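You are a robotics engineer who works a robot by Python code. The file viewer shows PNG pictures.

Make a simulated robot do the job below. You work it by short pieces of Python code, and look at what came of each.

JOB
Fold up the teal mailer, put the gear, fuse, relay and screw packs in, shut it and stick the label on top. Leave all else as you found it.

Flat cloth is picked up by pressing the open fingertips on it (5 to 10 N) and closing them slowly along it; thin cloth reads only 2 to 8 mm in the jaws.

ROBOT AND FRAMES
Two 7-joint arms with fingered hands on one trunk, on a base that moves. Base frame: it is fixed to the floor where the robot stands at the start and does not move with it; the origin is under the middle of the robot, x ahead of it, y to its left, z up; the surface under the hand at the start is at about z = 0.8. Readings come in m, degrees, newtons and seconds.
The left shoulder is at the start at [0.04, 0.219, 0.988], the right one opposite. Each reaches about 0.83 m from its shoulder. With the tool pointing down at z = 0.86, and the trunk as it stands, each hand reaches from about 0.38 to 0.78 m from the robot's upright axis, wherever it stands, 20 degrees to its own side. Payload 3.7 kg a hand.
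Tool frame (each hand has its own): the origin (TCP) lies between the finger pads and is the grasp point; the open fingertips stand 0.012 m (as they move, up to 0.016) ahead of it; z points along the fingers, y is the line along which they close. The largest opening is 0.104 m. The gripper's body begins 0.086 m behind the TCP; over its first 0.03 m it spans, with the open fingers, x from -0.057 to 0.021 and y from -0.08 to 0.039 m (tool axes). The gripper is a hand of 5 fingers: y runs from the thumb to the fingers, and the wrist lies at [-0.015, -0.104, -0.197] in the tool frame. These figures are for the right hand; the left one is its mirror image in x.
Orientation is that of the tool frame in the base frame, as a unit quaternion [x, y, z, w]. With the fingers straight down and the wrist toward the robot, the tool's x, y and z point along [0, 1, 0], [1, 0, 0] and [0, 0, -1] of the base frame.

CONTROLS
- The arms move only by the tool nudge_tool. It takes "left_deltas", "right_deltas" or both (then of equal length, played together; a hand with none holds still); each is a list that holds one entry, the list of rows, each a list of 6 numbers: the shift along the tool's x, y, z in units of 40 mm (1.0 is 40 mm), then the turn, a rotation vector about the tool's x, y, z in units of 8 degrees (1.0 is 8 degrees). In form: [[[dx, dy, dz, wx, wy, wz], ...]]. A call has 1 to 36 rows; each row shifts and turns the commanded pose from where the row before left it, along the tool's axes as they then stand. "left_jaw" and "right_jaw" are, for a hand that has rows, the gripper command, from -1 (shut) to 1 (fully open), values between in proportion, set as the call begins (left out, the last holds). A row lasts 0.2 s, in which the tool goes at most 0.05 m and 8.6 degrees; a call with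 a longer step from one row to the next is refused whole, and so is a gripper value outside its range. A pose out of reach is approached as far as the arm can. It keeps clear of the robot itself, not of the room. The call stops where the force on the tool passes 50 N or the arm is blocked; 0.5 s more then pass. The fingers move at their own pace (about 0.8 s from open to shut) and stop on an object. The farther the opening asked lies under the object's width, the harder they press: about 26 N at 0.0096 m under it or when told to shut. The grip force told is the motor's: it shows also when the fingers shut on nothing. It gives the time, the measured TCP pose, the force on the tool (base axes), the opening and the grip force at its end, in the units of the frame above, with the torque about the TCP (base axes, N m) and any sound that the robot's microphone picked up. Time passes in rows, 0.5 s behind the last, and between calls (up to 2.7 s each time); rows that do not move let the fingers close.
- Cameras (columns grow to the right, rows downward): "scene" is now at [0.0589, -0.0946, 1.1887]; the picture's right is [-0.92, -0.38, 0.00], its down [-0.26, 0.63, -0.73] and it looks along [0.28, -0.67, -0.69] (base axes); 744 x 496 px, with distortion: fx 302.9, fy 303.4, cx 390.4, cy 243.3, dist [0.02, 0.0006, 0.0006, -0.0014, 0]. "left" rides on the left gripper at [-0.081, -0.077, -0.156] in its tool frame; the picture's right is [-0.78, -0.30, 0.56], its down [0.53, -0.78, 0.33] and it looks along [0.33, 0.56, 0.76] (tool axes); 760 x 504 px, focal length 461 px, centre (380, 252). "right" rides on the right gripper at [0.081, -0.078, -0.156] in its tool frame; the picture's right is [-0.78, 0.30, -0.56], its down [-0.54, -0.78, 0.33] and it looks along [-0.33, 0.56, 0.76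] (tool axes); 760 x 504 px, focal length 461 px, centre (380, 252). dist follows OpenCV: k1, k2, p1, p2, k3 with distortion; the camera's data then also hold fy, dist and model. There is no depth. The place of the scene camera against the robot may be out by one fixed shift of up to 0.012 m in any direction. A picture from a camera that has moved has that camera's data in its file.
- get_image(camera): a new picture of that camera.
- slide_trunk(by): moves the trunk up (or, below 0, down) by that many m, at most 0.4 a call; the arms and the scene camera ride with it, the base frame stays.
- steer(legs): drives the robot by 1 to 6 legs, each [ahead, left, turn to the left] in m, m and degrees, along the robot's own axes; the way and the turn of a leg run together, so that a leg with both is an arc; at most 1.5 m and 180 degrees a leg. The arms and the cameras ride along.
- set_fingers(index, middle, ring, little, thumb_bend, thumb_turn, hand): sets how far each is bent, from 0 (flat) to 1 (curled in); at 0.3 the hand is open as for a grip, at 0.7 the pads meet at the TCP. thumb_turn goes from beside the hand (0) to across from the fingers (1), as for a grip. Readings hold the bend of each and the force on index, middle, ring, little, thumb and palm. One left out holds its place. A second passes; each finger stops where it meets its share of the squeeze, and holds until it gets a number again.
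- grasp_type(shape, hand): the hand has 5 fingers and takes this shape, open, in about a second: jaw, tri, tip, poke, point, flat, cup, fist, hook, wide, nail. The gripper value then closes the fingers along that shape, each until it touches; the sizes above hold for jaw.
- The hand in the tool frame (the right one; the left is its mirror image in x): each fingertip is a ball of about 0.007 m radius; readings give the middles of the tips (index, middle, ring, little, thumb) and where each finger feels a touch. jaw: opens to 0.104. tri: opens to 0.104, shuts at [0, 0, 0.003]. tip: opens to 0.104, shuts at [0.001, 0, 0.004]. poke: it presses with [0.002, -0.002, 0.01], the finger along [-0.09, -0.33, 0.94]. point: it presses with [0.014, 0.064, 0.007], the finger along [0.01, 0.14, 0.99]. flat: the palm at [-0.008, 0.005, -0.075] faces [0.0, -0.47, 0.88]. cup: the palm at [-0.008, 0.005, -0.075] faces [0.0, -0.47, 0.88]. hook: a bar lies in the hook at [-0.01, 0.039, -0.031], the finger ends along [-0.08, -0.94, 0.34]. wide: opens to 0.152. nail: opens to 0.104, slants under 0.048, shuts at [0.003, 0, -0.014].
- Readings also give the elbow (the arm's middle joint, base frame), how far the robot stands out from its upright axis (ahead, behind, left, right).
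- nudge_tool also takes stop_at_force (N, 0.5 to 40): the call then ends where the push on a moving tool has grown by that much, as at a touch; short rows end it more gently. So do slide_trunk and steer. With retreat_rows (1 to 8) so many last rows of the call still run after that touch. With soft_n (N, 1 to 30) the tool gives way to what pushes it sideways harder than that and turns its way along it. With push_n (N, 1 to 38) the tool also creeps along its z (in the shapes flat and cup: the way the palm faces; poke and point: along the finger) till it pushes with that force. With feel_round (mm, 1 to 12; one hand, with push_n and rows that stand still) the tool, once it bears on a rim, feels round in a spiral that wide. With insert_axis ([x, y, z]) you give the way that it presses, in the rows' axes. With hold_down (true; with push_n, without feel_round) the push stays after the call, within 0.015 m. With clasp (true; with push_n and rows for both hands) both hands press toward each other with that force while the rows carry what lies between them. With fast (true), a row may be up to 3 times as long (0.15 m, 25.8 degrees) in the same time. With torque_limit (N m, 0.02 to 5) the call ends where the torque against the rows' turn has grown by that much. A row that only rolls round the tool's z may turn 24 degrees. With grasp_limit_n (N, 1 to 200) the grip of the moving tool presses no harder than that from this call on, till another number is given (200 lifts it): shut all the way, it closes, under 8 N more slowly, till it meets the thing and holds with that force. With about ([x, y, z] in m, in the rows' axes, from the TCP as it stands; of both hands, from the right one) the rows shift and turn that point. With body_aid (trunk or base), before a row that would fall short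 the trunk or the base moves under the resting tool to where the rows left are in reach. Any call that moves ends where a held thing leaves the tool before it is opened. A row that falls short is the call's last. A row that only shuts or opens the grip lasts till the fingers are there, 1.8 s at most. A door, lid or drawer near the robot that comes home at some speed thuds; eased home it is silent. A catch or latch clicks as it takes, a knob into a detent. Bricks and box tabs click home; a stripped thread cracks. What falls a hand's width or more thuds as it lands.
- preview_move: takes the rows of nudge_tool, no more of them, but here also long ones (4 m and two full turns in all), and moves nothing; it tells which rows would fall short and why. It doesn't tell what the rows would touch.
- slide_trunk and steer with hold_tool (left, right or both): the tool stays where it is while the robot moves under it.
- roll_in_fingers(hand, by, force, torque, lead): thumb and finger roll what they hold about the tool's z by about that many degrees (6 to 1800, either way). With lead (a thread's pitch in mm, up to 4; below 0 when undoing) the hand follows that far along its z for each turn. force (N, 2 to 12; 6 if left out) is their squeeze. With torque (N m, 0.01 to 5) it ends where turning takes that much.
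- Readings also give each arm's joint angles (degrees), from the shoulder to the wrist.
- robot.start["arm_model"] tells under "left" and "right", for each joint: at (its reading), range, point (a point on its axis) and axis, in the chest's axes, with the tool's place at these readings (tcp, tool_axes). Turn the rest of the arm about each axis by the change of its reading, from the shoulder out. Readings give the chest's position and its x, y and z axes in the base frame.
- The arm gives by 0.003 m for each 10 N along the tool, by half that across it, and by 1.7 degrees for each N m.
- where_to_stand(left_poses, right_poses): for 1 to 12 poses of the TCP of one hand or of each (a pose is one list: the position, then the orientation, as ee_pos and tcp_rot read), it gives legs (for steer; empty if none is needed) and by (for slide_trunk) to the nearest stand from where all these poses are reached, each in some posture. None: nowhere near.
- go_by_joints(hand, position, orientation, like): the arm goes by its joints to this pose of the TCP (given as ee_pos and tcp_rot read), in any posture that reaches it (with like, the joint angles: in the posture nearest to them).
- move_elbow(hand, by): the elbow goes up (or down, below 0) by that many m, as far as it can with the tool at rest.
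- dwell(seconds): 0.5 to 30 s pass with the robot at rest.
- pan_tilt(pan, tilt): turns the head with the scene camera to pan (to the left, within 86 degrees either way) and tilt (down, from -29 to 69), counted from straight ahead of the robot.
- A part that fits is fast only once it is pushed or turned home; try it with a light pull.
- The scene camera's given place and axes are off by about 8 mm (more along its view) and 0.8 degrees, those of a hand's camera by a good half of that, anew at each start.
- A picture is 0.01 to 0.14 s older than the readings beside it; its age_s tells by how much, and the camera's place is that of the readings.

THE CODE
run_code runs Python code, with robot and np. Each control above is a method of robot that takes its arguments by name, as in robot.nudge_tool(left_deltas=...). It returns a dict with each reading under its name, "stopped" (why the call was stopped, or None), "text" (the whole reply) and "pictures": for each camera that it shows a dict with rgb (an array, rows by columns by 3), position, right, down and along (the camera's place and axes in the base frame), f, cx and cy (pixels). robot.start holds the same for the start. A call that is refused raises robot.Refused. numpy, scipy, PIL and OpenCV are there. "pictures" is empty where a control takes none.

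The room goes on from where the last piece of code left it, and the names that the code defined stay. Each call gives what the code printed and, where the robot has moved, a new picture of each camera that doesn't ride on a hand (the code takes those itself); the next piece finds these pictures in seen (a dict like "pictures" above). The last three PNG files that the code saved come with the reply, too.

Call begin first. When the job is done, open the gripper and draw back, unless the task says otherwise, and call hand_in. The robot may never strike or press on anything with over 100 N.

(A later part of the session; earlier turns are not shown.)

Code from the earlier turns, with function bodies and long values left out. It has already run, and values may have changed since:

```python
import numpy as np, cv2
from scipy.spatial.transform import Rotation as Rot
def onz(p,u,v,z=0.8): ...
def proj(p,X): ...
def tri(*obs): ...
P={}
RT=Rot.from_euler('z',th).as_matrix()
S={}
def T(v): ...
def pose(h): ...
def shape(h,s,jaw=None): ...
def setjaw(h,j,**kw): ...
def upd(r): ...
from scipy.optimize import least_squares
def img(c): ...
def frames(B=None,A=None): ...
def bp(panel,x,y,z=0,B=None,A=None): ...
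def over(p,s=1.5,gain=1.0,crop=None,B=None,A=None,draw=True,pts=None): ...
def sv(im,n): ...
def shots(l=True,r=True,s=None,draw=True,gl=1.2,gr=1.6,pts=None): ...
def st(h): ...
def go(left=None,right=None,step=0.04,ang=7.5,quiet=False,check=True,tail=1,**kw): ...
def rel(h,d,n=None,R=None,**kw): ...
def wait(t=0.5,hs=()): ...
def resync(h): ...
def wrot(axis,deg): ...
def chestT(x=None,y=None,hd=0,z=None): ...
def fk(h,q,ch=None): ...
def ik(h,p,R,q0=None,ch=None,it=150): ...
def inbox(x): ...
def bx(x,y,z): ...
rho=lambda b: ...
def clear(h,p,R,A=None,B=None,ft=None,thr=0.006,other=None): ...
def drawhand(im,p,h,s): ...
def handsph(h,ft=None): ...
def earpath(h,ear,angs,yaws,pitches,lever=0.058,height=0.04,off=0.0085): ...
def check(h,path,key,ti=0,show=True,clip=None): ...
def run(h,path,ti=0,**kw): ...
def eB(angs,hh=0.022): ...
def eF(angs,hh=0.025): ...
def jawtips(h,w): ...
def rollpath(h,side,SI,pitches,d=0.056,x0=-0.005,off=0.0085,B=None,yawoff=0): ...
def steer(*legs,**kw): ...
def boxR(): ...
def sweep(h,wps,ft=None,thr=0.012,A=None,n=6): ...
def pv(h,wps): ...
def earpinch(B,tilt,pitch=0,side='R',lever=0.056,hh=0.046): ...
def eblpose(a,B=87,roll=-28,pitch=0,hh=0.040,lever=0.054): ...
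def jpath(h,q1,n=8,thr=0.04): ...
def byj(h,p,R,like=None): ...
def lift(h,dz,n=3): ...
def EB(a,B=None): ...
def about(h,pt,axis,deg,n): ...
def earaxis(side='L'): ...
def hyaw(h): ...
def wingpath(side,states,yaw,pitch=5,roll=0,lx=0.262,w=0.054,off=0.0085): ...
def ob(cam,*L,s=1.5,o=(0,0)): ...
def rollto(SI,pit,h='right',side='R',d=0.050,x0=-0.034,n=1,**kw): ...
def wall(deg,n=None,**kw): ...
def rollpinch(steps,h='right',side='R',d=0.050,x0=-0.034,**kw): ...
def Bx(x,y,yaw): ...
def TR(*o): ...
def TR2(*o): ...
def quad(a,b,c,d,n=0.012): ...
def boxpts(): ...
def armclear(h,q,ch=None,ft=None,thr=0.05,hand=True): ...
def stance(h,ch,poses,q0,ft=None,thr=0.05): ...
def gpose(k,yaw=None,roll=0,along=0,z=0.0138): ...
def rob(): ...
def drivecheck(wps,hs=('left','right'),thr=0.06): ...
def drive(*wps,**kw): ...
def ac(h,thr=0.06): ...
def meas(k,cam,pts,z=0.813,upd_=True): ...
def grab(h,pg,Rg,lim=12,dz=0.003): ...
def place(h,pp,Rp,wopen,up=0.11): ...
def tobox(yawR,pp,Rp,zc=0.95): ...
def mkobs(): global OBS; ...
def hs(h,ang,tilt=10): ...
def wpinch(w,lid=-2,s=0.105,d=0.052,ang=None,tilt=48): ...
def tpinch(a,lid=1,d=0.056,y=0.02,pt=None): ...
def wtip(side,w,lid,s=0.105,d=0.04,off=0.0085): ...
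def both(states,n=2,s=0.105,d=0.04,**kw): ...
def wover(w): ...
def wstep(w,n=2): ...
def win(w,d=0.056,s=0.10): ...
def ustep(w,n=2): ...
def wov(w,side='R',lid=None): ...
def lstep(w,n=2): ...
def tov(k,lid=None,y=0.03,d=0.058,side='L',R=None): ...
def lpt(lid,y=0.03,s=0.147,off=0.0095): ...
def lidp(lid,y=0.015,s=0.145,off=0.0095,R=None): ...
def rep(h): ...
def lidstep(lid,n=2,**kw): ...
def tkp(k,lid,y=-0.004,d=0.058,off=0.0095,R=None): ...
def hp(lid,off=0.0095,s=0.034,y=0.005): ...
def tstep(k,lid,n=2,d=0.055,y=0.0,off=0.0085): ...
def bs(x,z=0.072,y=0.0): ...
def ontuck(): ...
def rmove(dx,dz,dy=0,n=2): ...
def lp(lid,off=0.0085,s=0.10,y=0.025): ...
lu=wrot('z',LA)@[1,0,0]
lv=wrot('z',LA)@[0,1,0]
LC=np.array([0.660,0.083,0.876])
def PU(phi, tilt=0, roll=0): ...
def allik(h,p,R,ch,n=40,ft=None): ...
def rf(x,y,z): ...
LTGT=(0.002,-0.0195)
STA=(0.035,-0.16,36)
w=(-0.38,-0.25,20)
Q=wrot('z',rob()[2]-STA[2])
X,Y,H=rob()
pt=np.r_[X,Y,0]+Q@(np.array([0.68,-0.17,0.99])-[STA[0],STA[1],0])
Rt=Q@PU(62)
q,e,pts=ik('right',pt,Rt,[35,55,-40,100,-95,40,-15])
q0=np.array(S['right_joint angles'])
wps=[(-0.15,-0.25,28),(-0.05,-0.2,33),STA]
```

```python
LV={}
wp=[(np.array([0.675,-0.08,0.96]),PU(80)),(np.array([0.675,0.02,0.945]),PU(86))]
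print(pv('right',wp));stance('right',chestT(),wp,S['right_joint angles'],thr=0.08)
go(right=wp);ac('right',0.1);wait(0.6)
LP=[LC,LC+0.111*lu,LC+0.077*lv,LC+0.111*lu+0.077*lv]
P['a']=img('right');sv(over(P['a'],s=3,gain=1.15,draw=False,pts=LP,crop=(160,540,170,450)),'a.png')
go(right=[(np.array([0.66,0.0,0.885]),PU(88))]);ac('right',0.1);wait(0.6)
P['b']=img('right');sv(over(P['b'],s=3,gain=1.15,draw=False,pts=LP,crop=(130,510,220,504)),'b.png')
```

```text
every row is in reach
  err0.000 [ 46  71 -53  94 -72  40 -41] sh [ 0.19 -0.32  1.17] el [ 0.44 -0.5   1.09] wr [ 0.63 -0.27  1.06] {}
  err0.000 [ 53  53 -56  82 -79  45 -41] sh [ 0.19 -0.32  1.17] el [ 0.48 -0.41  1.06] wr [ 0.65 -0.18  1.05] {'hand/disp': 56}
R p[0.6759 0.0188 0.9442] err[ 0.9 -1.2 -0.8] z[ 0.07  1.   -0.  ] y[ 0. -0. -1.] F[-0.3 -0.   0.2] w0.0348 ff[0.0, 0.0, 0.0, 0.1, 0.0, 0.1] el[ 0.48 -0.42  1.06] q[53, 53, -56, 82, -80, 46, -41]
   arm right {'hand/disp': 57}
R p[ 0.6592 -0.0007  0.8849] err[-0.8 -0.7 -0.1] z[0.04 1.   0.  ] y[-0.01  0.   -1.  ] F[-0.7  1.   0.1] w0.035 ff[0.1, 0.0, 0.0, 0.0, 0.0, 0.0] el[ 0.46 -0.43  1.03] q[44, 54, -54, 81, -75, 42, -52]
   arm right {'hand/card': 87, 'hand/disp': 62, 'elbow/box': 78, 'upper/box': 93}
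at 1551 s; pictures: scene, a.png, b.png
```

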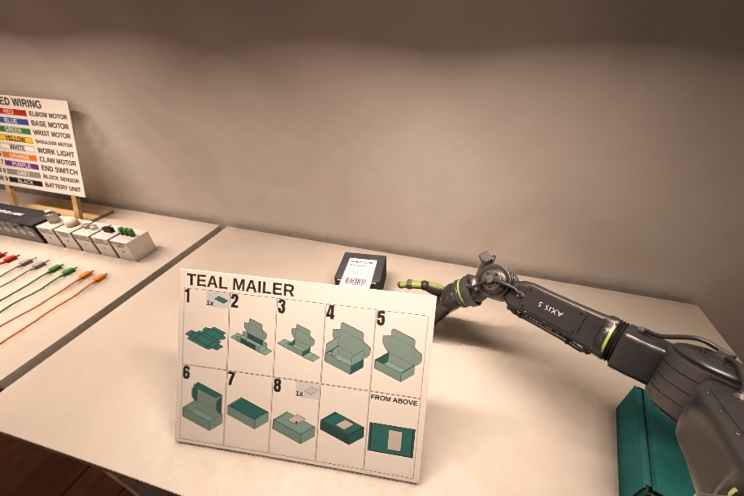

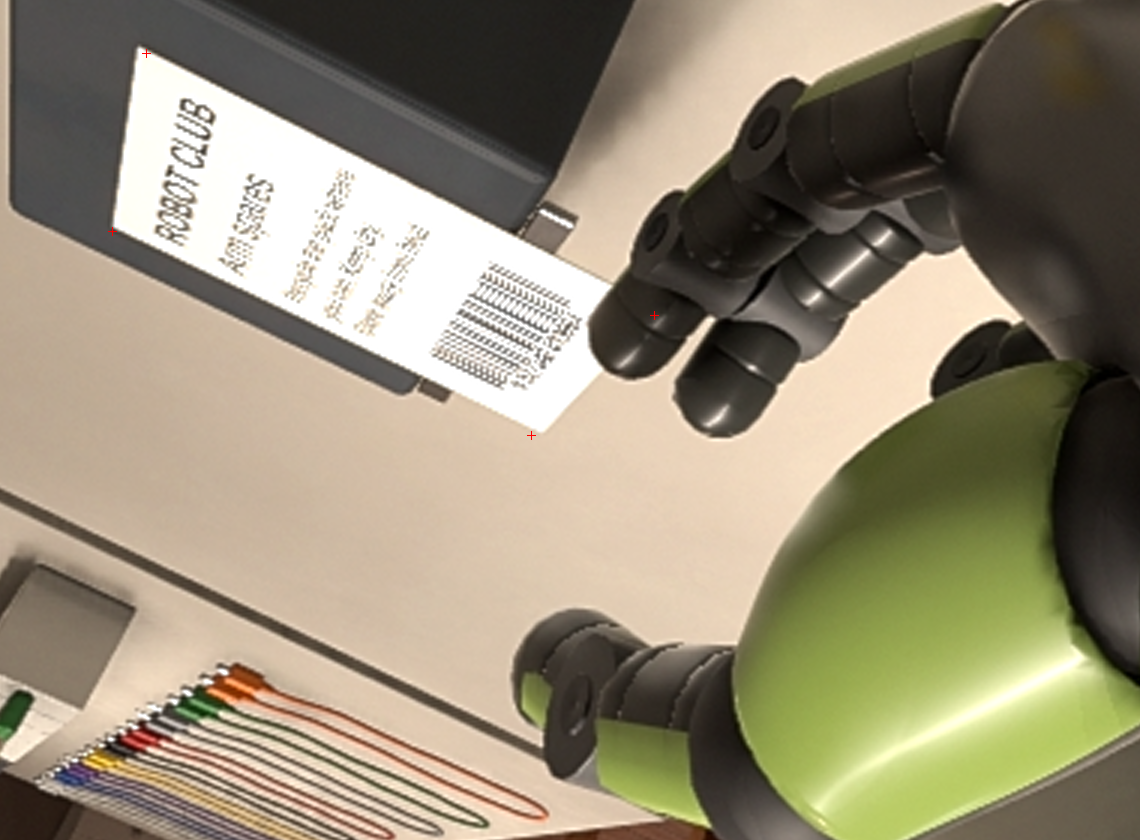

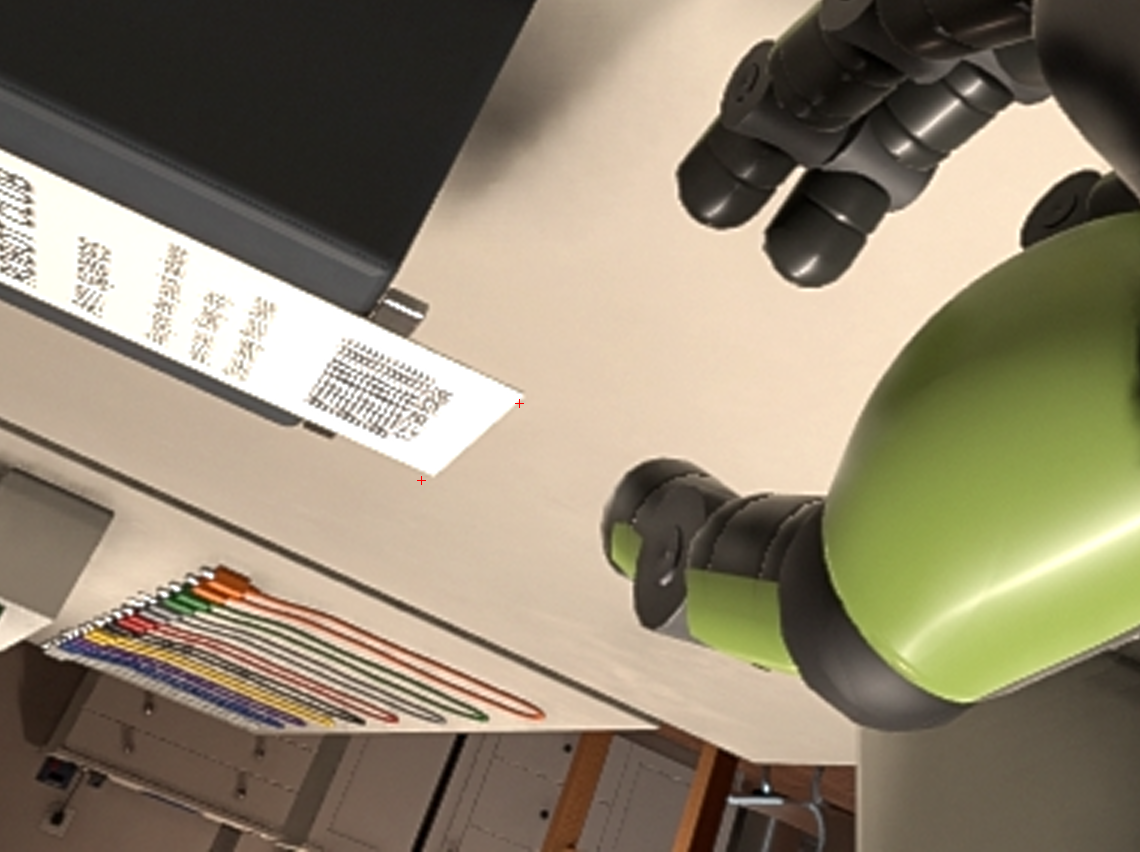

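```python
def ua(u,v): return (P['a'],(u+.5)/3-.5+160,(v+.5)/3-.5+170)
def ub(u,v): return (P['b'],(u+.5)/3-.5+130,(v+.5)/3-.5+220)
for nm,a,b in (('nearleft',(543,432),(434,476)),('bar@edge',(556,254),(409,338)),('bar right front',(578,217),(428,304)),('bar left front',(444,402),(330,437))):
    X_,e=tri(ua(*a),ub(*b));print(nm,T(X_),np.round(np.array(e)*1000,1))
for z in (0.874,0.876):
    print(z,[T(onz(*o,z)) for o in (ub(525,397),ub(434,476),ua(543,432),ua(138,46),ua(113,229),ub(409,338),ua(556,254))])
```

```text
nearleft [0.6476 0.1585 0.874 ] [0. 0.]
bar@edge [0.6834 0.0864 0.8736] [0.1 0.1]
bar right front [0.6852 0.0762 0.87  ] [0.2 0.2]
bar left front [0.67   0.1754 0.872 ] [0.2 0.2]
0.874 [array([0.659, 0.084, 0.874]), array([0.6476, 0.1585, 0.874 ]), array([0.6476, 0.1585, 0.874 ]), array([0.7721, 0.1001, 0.874 ]), array([0.7601, 0.1769, 0.874 ]), array([0.6838, 0.0852, 0.874 ]), array([0.6835, 0.0858, 0.874 ])]
0.876 [array([0.6608, 0.0785, 0.876 ]), array([0.6497, 0.1513, 0.876 ]), array([0.6489, 0.1545, 0.876 ]), array([0.7718, 0.0969, 0.876 ]), array([0.76  , 0.1726, 0.876 ]), array([0.685 , 0.0796, 0.876 ]), array([0.6844, 0.0827, 0.876 ])]
at 1551 s; pictures: none, as the robot has not moved
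```

```python
LA=8.6;lu=wrot('z',LA)@[1,0,0];lv=wrot('z',LA)@[0,1,0];LC=np.array([0.659,0.084,0.874])
LP=[LC,LC+0.114*lu,LC+0.0755*lv,LC+0.114*lu+0.0755*lv]
shape('right','tip');wait(0.8)
setjaw('right',-1,grasp_limit_n=8);wait(1.0,['right']);TIPS0=np.array(S['right_fingertips']);print(TIPS0)
P['r']=img('right');sv(over(P['r'],s=3,gain=1.15,draw=False,pts=LP+[pose('right')[0]+pose('right')[1]@TIPS0[i] for i in (0,4)],crop=(200,580,200,480)),'a.png')
setjaw('right',2*0.026/0.104-1);wait(1.0,['right']);TIPS1=np.array(S['right_fingertips']);print(TIPS1)
P['r']=img('right');sv(over(P['r'],s=3,gain=1.15,draw=False,pts=LP+[pose('right')[0]+pose('right')[1]@TIPS1[i] for i in (0,4)],crop=(200,580,200,480)),'b.png')
```

```text
R p[ 0.6594 -0.0007  0.8851] err[-0.6 -0.7  0.1] z[0.04 1.   0.  ] y[-0.01  0.   -1.  ] F[-0.2  0.6  0.2] w0.0002 ff[0.1, 0.0, 0.0, 0.0, 0.0, 0.0] el[ 0.46 -0.43  1.03] q[45, 54, -54, 81, -75, 42, -52]
[[ 0.0018  0.0037  0.0037]
 [-0.0089 -0.004  -0.0551]
 [-0.0249 -0.0073 -0.0619]
 [-0.0359 -0.0078 -0.0677]
 [ 0.0001 -0.0081  0.0041]]
R p[ 0.6594 -0.0007  0.8851] err[-0.6 -0.7  0.1] z[0.04 1.   0.  ] y[-0.01  0.   -1.  ] F[ 0.   0.7 -0.2] w0.0263 ff[0.0, 0.0, 0.1, 0.0, 0.0, 0.0] el[ 0.46 -0.43  1.03] q[45, 54, -54, 81, -75, 42, -52]
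[[-0.0001  0.0194  0.0035]
 [-0.0087 -0.004  -0.0479]
 [-0.0251 -0.0074 -0.0562]
 [-0.0376 -0.0078 -0.062 ]
 [ 0.0002 -0.0212  0.0031]]
at 1561 s; pictures: scene, a.png, b.png
```

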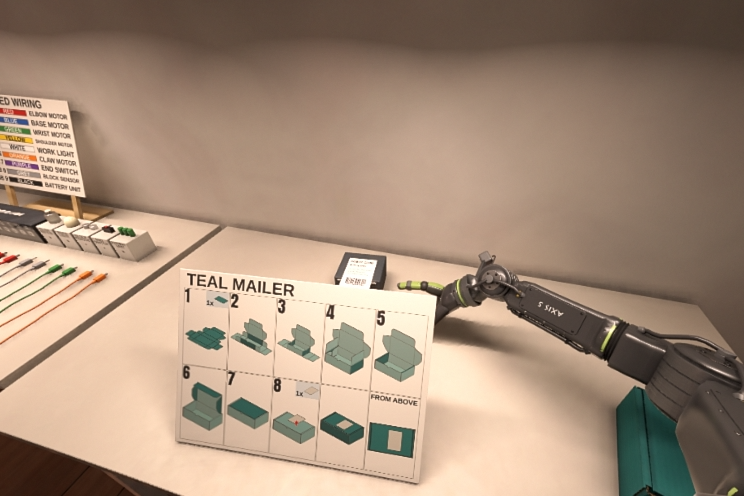

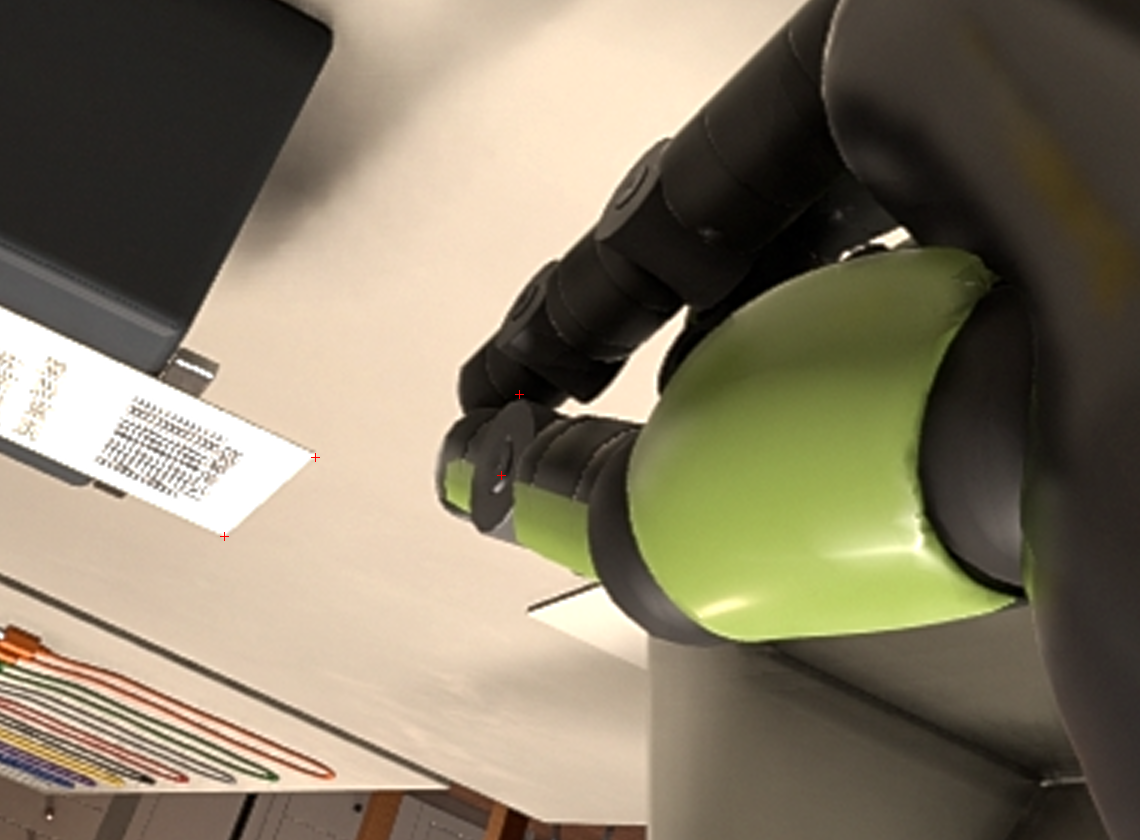

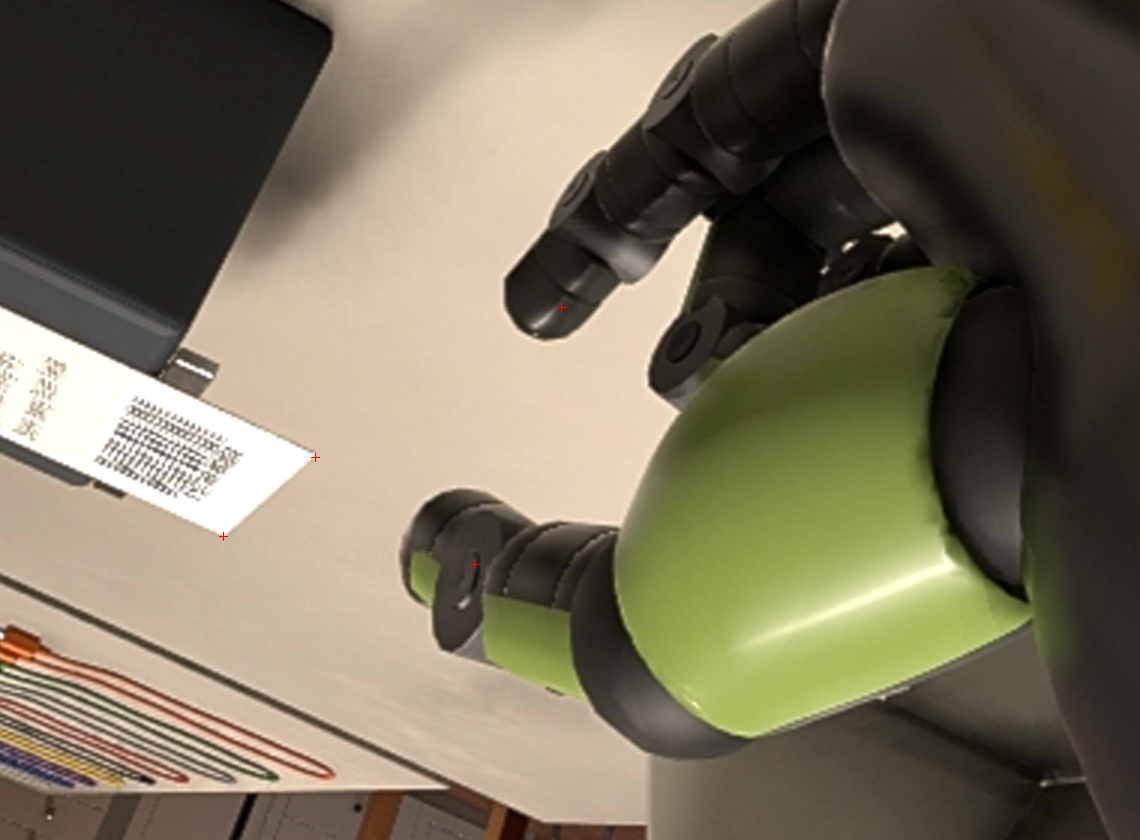

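```python
PINCH=np.array([0.001,-0.002,0.004])
GL=LC+0.0105*lu+0.018*lv
for ph in (66,72,78,84):
    R=PU(ph);print(ph,end='');stance('right',chestT(),[(GL-R@PINCH,R),(GL-R@PINCH-0.06*lu+[0,0,0.03],R)],S['right_joint angles'],ft=TIPS1,thr=0.08)
RG=PU(76);pg=GL-RG@PINCH
go(right=[(pg-0.045*RG[:,2],RG,4)]);ac('right',0.09);wait(0.6)
P['r']=img('right');sv(over(P['r'],s=3,gain=1.15,draw=False,pts=LP+[GL],crop=(160,540,200,480)),'a.png')
```

```text
66  err0.000 [  50   39  -63   82 -130   33   13] sh [ 0.2  -0.32  1.17] el [ 0.47 -0.35  1.01] wr [ 0.57 -0.07  0.98] {'fore/card': 50, 'wrist/card': 52, 'hand/card': 63, 'hand/disp': 19, 'elbow/box': 74}
  err0.000 [  45   42  -59  100 -142   43   26] sh [ 0.2  -0.32  1.17] el [ 0.46 -0.37  1.  ] wr [ 0.51 -0.08  1.01] {'fore/card': -3, 'cam/card': 78, 'wrist/card': 1, 'hand/card': 10, 'elbow/box': 58, 'upper/box': 73}
72  err0.000 [  52   40  -66   79 -114   30   -4] sh [ 0.2  -0.32  1.17] el [ 0.47 -0.35  1.02] wr [ 0.59 -0.08  0.98] {'fore/card': 65, 'wrist/card': 72, 'hand/card': 74, 'hand/disp': 19}
  err0.000 [  49   45  -63   97 -131   37   16] sh [ 0.2  -0.32  1.17] el [ 0.47 -0.38  1.02] wr [ 0.53 -0.09  1.01] {'fore/card': 14, 'wrist/card': 16, 'hand/card': 19, 'elbow/box': 72}
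78  err0.000 [ 53  40 -65  75 -98  32 -23] sh [ 0.2  -0.32  1.17] el [ 0.48 -0.35  1.02] wr [ 0.61 -0.09  0.98] {'fore/card': 79, 'hand/disp': 19}
  err0.000 [  52   46  -66   94 -116   34    1] sh [ 0.2  -0.32  1.17] el [ 0.47 -0.38  1.03] wr [ 0.55 -0.1   1.01] {'fore/card': 31, 'wrist/card': 33, 'hand/card': 28}
84  err0.000 [ 52  38 -61  70 -87  37 -40] sh [ 0.2  -0.32  1.17] el [ 0.47 -0.34  1.02] wr [ 0.63 -0.1   0.98] {'hand/disp': 19}
  err0.000 [  53   46  -65   90 -101   34  -17] sh [ 0.2  -0.32  1.17] el [ 0.48 -0.38  1.04] wr [ 0.57 -0.1   1.01] {'fore/card': 48, 'wrist/card': 52, 'hand/card': 36, 'hand/disp': 79}
R p[0.6538 0.0569 0.8728] err[-0.1  0.9  0.8] z[ 0.24  0.97 -0.  ] y[-0. -0. -1.] F[-0.7 -0.2 -0.2] w0.0263 ff[0.0, 0.1, 0.1, 0.0, 0.1, 0.0] el[ 0.47 -0.39  1.03] q[49, 48, -63, 85, -103, 30, -15]
   arm right {'fore/card': 84, 'wrist/card': 87, 'hand/card': 64, 'hand/disp': 37, 'elbow/box': 75}
at 1563 s; pictures: scene, a.png
```

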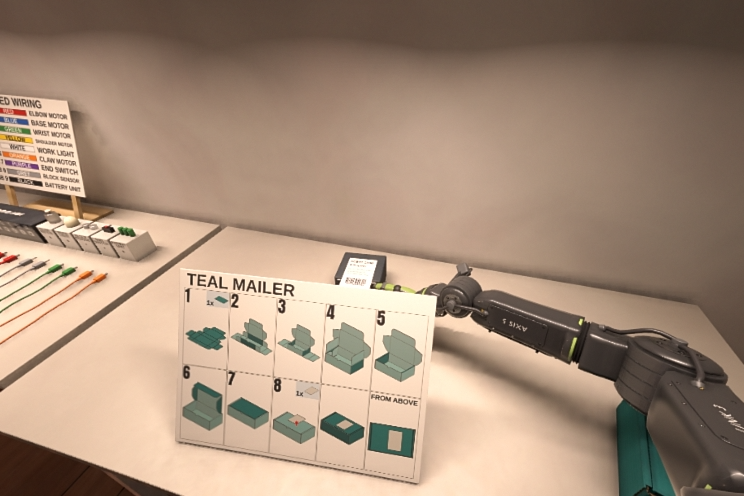

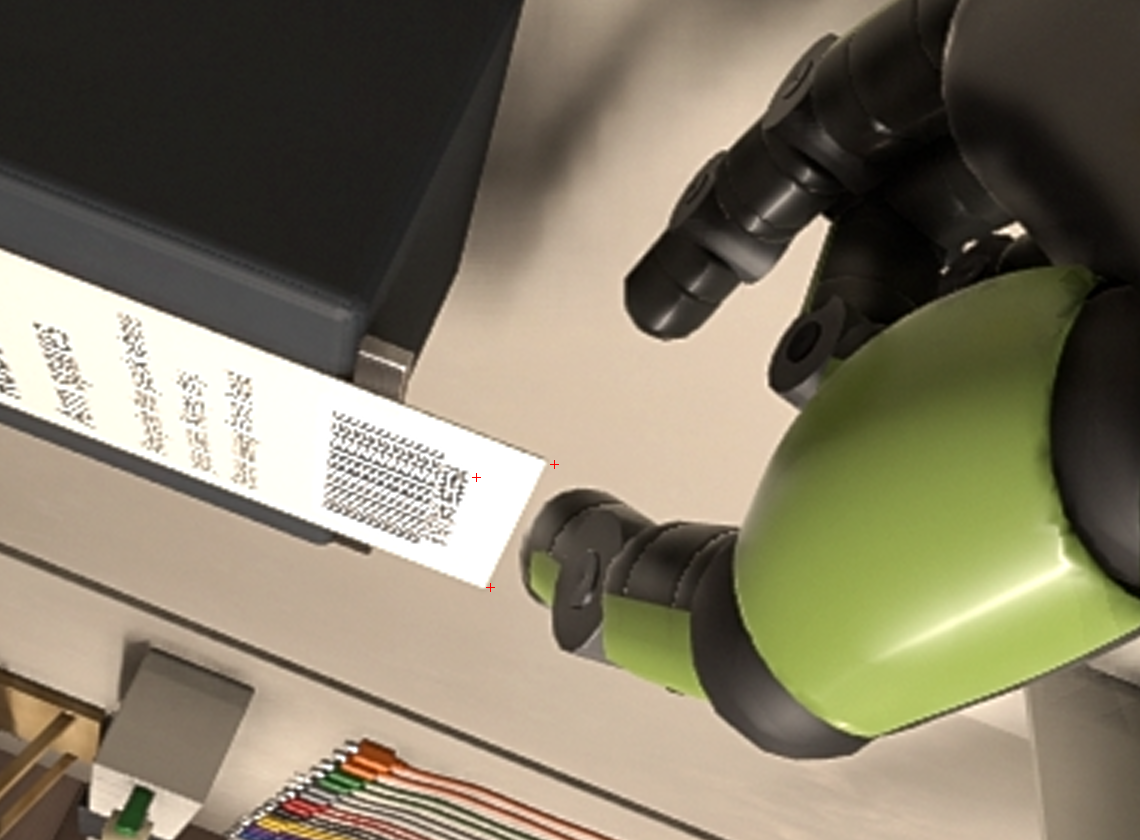

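```python
go(right=[(pg,RG,6)],stop_at_force=3);wait(0.6,['right']);ac('right',0.09)
def tipsT(): p,R=pose('right');return [p+R@np.array(S['right_fingertips'][i]) for i in (0,4)]
print([np.round([(t_-LC)@lu,(t_-LC)@lv,t_[2]-LC[2]],4) for t_ in tipsT()])
P['r']=img('right');sv(over(P['r'],s=3,gain=1.15,draw=False,pts=LP+[GL],crop=(160,540,200,480)),'a.png')
```

```text
R p[0.6639 0.1004 0.8726] err[-0.8  0.7  0.6] z[ 0.24  0.97 -0.01] y[-0. -0. -1.] F[ 1.  -0.4 -0.5] w0.0263 ff[0.0, 0.0, 0.0, 0.1, 0.0, 0.0] el[ 0.48 -0.35  1.02] q[53, 40, -65, 77, -103, 31, -17]
R p[0.664  0.1001 0.8729] err[-0.8  0.4  0.9] z[ 0.24  0.97 -0.  ] y[-0. -0. -1.] F[-0.5  0.2 -0.2] w0.0263 ff[0.1, 0.0, 0.0, 0.0, 0.1, 0.1] el[ 0.48 -0.35  1.02] q[53, 40, -65, 77, -103, 31, -17]
   arm right {'fore/card': 72, 'wrist/card': 84, 'hand/card': 80, 'hand/disp': 21, 'elbow/box': 88}
[array([ 0.0085,  0.0184, -0.0205]), array([0.0088, 0.0181, 0.0201])]
at 1565 s; pictures: scene, a.png
```

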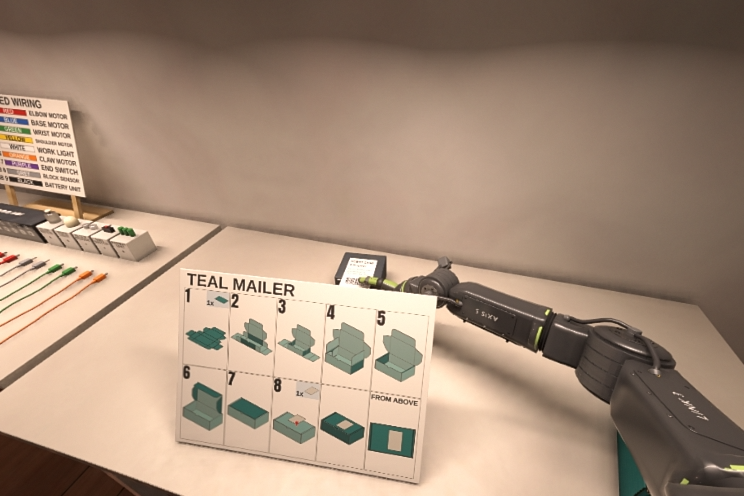

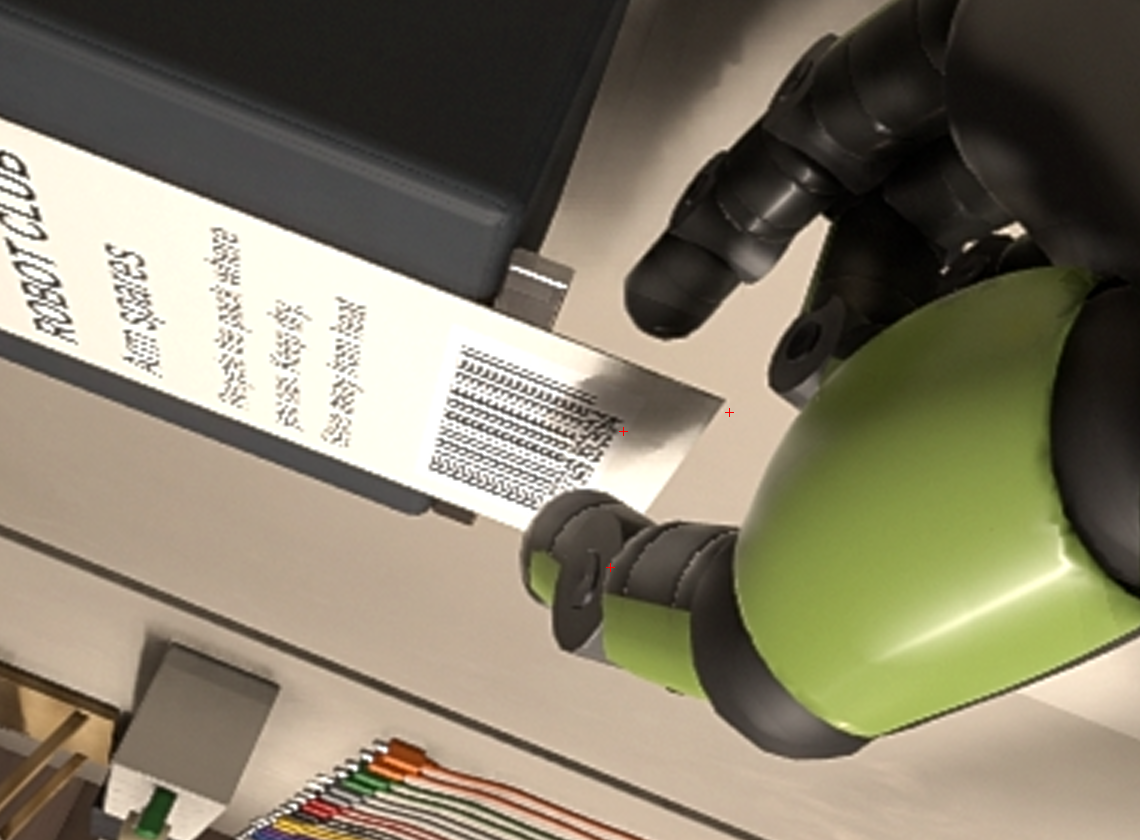

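```python
rel('right',0.0015*lu,1,quiet=True)
def lshot(fn='a.png',crop=(20,560,140,500),s=2.1,pts=None):
    P['r']=img('right');sv(over(P['r'],s=s,gain=1.05,draw=False,pts=LP if pts is None else pts,crop=crop),fn)
setjaw('right',2*0.009/0.104-1,grasp_limit_n=8);wait(0.6,['right'])
print([np.round([(t_-LC)@lu,(t_-LC)@lv,t_[2]-LC[2]],4) for t_ in tipsT()]);lshot('a.png')
setjaw('right',-1,grasp_limit_n=8);wait(1.0,['right']);print(S['right_grip_force'] if 'right_grip_force' in S else [k for k in S if 'grip' in k])
print([np.round([(t_-LC)@lu,(t_-LC)@lv,t_[2]-LC[2]],4) for t_ in tipsT()]);lshot('b.png')
```

```text
R p[0.6657 0.1011 0.8726] err[-0.5  1.1  0.6] z[ 0.24  0.97 -0.01] y[-0. -0. -1.] F[-0.5 -0.1 -0.5] w0.0085 ff[0.1, 0.0, 0.0, 0.0, 0.0, 0.0] el[ 0.48 -0.34  1.02] q[53, 40, -65, 76, -103, 31, -17]
[array([ 0.0119,  0.0197, -0.0133]), array([0.0107, 0.019 , 0.0119])]
R p[0.6661 0.1021 0.8732] err[-0.2  2.1  1.2] z[ 0.24  0.97 -0.  ] y[-0. -0. -1.] F[-1.1  1.7  2.6] w0.003 ff[4.1, 0.0, 0.1, 0.0, 6.5, 0.0] el[ 0.48 -0.35  1.02] q[53, 40, -65, 76, -103, 32, -17]
     touch [(0, array([ 0.0031, -0.0014,  0.0032]), array([0.6699, 0.1045, 0.8746])), (4, array([ 0.0001, -0.0019,  0.0017]), array([0.6666, 0.1037, 0.8751]))]
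[]
[array([ 0.0137,  0.0182, -0.0033]), array([0.0102, 0.0187, 0.0068])]
at 1570 s; pictures: scene, a.png, b.png
```

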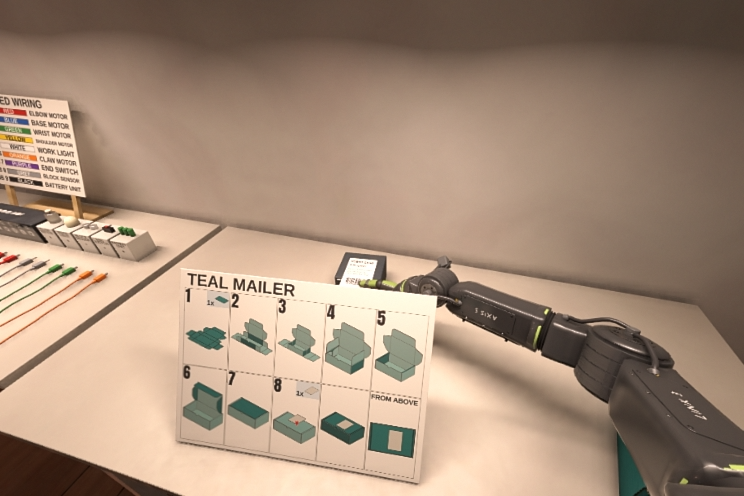

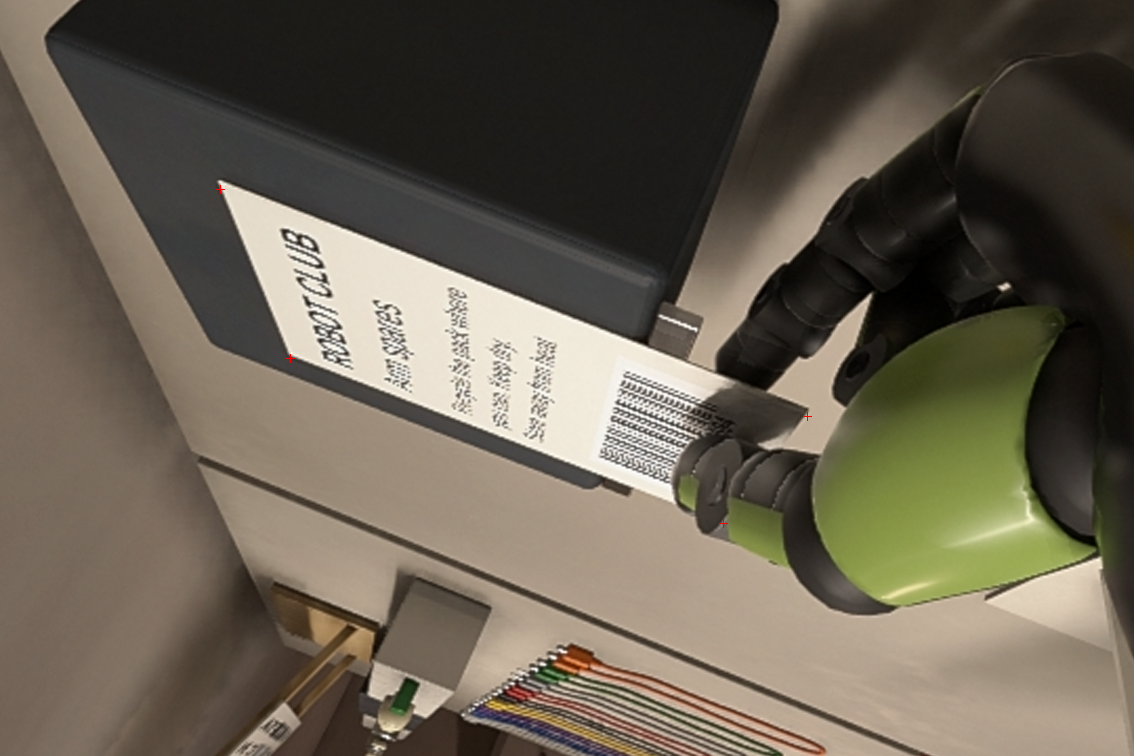

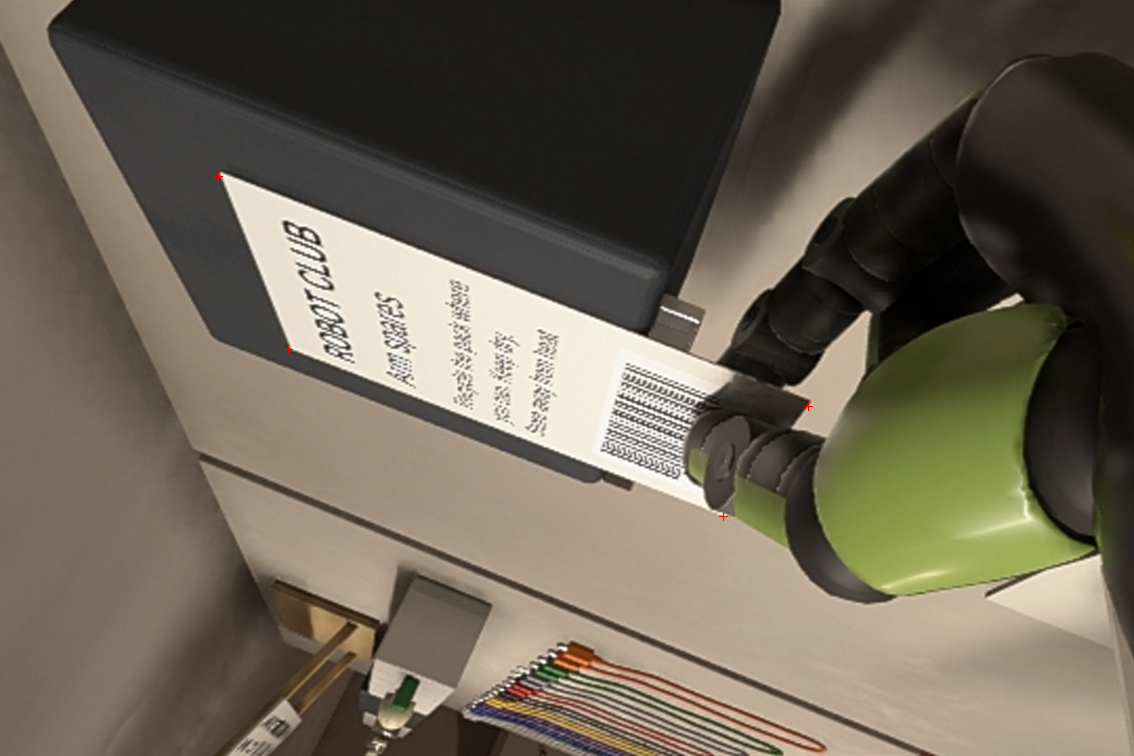

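```python
def lrep():
    print('F',np.round(wrot('z',-LA)@T(S['right_wrist_force']),1),'ff',S['right_finger forces'],'w',S['right_width'],[np.round([(t_-LC)@lu,(t_-LC)@lv,t_[2]-LC[2]],4) for t_ in tipsT()])
resync('right')
for i in range(3):
    r=rel('right',[0,0,0.002],2,quiet=True);lrep()
    if r['stopped']: break
lshot('a.png')
```

```text
F [-1.1  0.7 -0.1] ff [5.2, 0.1, 0.0, 0.0, 5.8, 0.1] w 0.0024 [array([ 0.0141,  0.0185, -0.0041]), array([0.0116, 0.0188, 0.0063])]
F [-0.1 -0.  -0.3] ff [5.6, 0.0, 0.0, 0.1, 5.5, 0.0] w 0.0022 [array([ 0.0144,  0.0179, -0.0005]), array([0.012 , 0.0182, 0.0099])]
F [0.4 0.3 0.3] ff [5.5, 0.2, 0.0, 0.1, 5.4, 0.0] w 0.0022 [array([0.0144, 0.017 , 0.001 ]), array([0.012 , 0.0173, 0.0114])]
at 1573 s; pictures: scene, a.png
```

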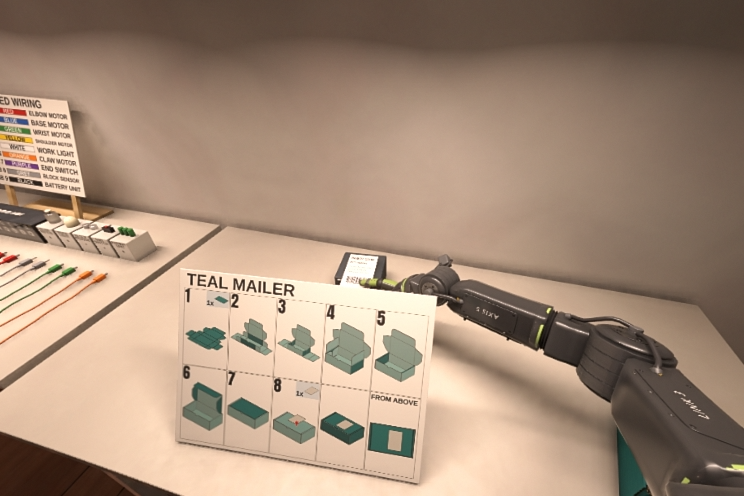

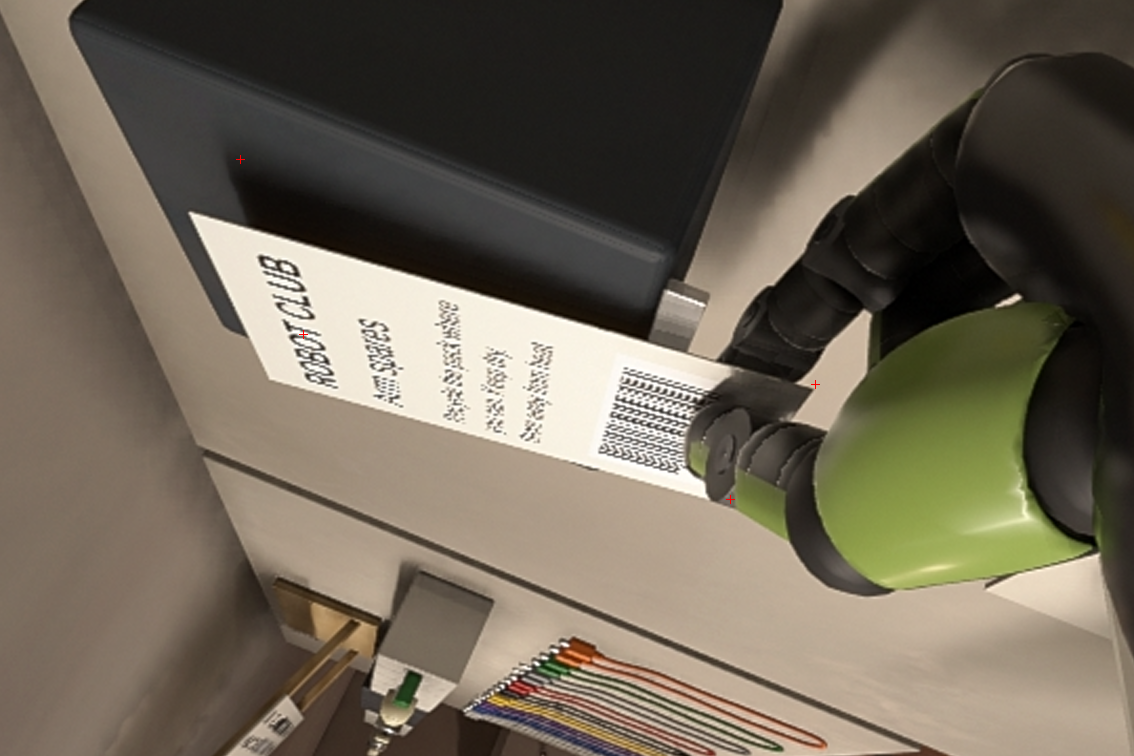

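```python
rel('right',[0.0,0,0.05],6);wait(0.8);lrep()
lshot('a.png',crop=(60,480,200,420),s=2.7,pts=[])
```

```text
R p[0.666  0.101  0.9289] err[-0.1 -1.1 -0.3] z[ 0.24  0.97 -0.01] y[-0.01 -0.   -1.  ] F[-0.3  0.8 -0.5] w0.0022 ff[5.5, 0.1, 0.0, 0.0, 5.6, 0.1] el[ 0.49 -0.36  1.04] q[58, 43, -64, 82, -104, 37, -11]
     touch [(0, array([ 0.0017, -0.0011,  0.0029]), array([0.6683, 0.1034, 0.93  ])), (4, array([ 0.0004, -0.0014,  0.0032]), array([0.6671, 0.104 , 0.9303]))]
F [-0.   0.6 -0.2] ff [5.5, 0.0, 0.0, 0.0, 5.6, 0.0] w 0.0022 [array([0.0143, 0.0164, 0.0521]), array([0.0118, 0.0167, 0.0625])]
at 1575 s; pictures: scene, a.png
```

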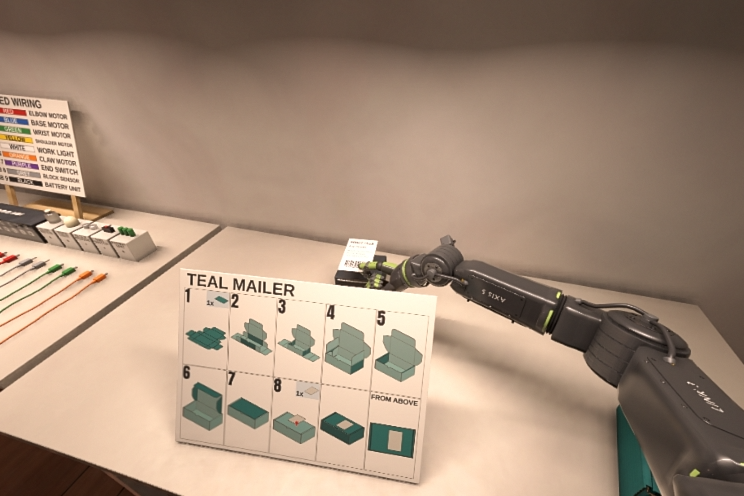

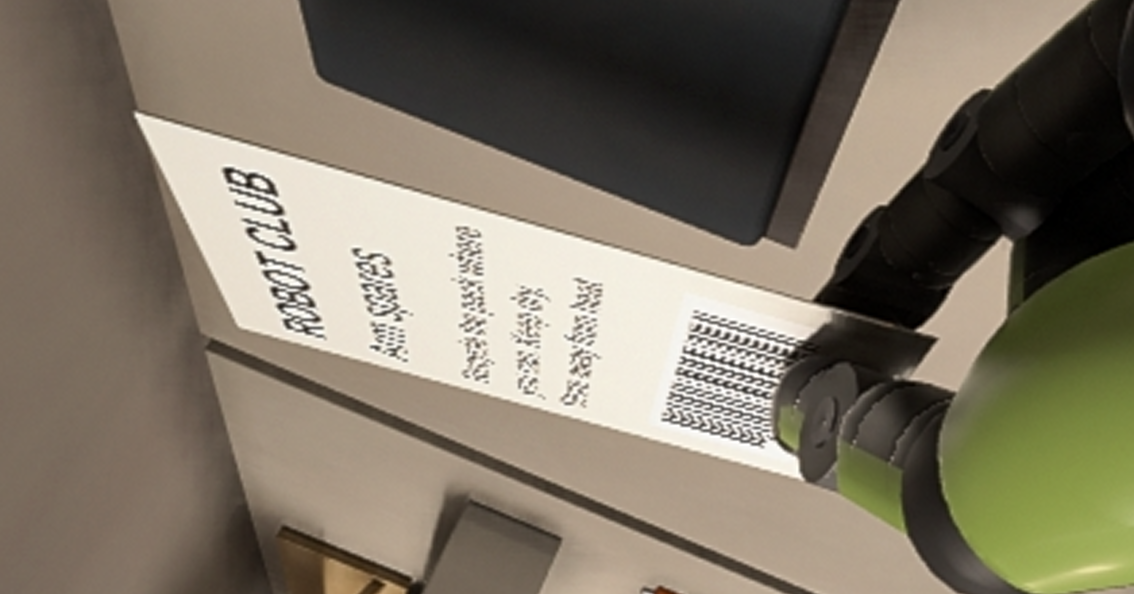

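```python
LW,LL=0.0755,0.114
LM=np.array([[0,0,0],[LL,0,0],[0,LW,0],[LL,LW,0.]])  # near-right, far-right, near-left, far-left
def labfit(pic,obs,edge,s,o,x0=None):
    p,R=pose('right')
    def res(x):
        Q=Rot.from_rotvec(x[3:]).as_matrix();Xw=p+(x[:3]+LM@Q.T)@R.T;uv=proj(pic,Xw@RT.T);out=[]
        f=lambda u,v:np.array([(u+.5)/s-.5+o[0],(v+.5)/s-.5+o[1]])
        for i,(u,v) in obs.items(): out+=list(uv[i]-f(u,v))
        for (i,j),(u,v) in edge:
            d=uv[j]-uv[i];n=np.array([-d[1],d[0]])/np.linalg.norm(d);out.append((f(u,v)-uv[i])@n)
        out.append(((np.array([0.001,-0.0012,0.003])-x[:3])@Q[:,2])/0.002)
        return out
    if x0 is None: x0=np.r_[RG.T@(LC-pg),Rot.from_matrix(RG.T@wrot('z',LA)).as_rotvec()]
    s_=least_squares(res,x0,x_scale=[.001]*3+[.01]*3);print('res',np.round(s_.fun,1))
    return s_.x
XL=labfit(P['r'],{1:(135,112),3:(238,327),0:(937,339)},[((2,3),(800,478))],2.7,(60,200))
def labinfo():
    global LQ,Lt
    LQ=Rot.from_rotvec(XL[3:]).as_matrix();Lt=XL[:3];p,R=pose('right')
    print('label axes ypr',np.round(Rot.from_matrix(R@LQ).as_euler('ZYX',degrees=True),1),'pinch on label',np.round(LQ.T@(np.array([0.001,-0.0012,0.003])-Lt),4))
labinfo()
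def labpts(p=None,R=None):
    if p is None: p,R=pose('right')
    return p+(Lt+LM@LQ.T)@R.T
print(labpts())
FT=np.array(S['right_fingertips'])
def placepose(pitch,roll,h=0.0,off=(0,0)):
    """label over its target, tilted about its far-left corner: pitch>0 lifts the near end, roll>0 lifts the right edge"""
    Fl=frames()['lid'];n=-Fl[:3,2];ex=-Fl[:3,0];ey=np.cross(n,ex)
    c=bx(LTGT[0]+off[0],LTGT[1]+off[1],0.08);c=c+n*((bp('lid',0.24,0,-0.0017)-c)@n)
    Q0=np.c_[ex,ey,n];corner=c+Q0@[LL/2,LW/2,h]
    Q=Q0@Rot.from_rotvec(np.radians([-roll,pitch,0])).as_matrix()
    R=Q@LQ.T;return corner-R@(Lt+LQ@LM[3]),R
for pt_,rl_ in ((0,25),(10,15),(15,10),(20,0),(25,0),(0,20),(10,10),(15,5)):
    p,R=placepose(pt_,rl_);print(pt_,rl_,np.round(inbox(p),3),np.round(R[:,2],2),{k:v for k,v in clear('right',p,R,ft=FT,thr=0.02).items() if k.endswith('/lid')},np.round([inbox(x)[2] for x in labpts(p,R)],3))
```

```text
res [-0.2 -0.1  0.2  0.   0.1  0.2  0.2  1.6]
label axes ypr [ 8.7 -5.9 -0.1] pinch on label [0.0116 0.0194 0.0032]
[[0.6603 0.0822 0.9263]
 [0.7724 0.0994 0.938 ]
 [0.6488 0.1568 0.9261]
 [0.7609 0.174  0.9378]]
0 25 [-0.047 -0.034  0.102] [ 0.6   0.69 -0.41] {'f2/lid': 14, 'f0/lid': 5, 'f1/lid': 4} [0.107 0.112 0.075 0.08 ]
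10 15 [-0.044 -0.035  0.11 ] [ 0.58  0.75 -0.33] {'f0/lid': 9, 'f1/lid': 11} [0.114 0.099 0.094 0.08 ]
15 10 [-0.042 -0.037  0.114] [ 0.57  0.77 -0.28] {'f0/lid': 11, 'f1/lid': 15} [0.117 0.093 0.104 0.08 ]
20 0 [-0.04  -0.04   0.113] [ 0.58  0.8  -0.15] {'f0/lid': 6, 'palm/lid': 14, 'f1/lid': 13} [0.114 0.08  0.114 0.08 ]
25 0 [-0.037 -0.04   0.122] [ 0.56  0.81 -0.18] {'f0/lid': 16} [0.123 0.08  0.123 0.08 ]
0 20 [-0.046 -0.036  0.097] [ 0.6   0.72 -0.34] {'f2/lid': 8, 'f0/lid': -2, 'palm/lid': 15, 'f1/lid': -4} [0.1   0.105 0.075 0.08 ]
10 10 [-0.044 -0.037  0.106] [ 0.58  0.77 -0.25] {'f2/lid': 18, 'f0/lid': 2, 'palm/lid': 14, 'f1/lid': 4} [0.108 0.093 0.094 0.08 ]
15 5 [-0.042 -0.039  0.109] [ 0.58  0.79 -0.2 ] {'f0/lid': 4, 'palm/lid': 14, 'f1/lid': 8} [0.111 0.086 0.104 0.08 ]
at 1575 s; pictures: none, as the robot has not moved
```

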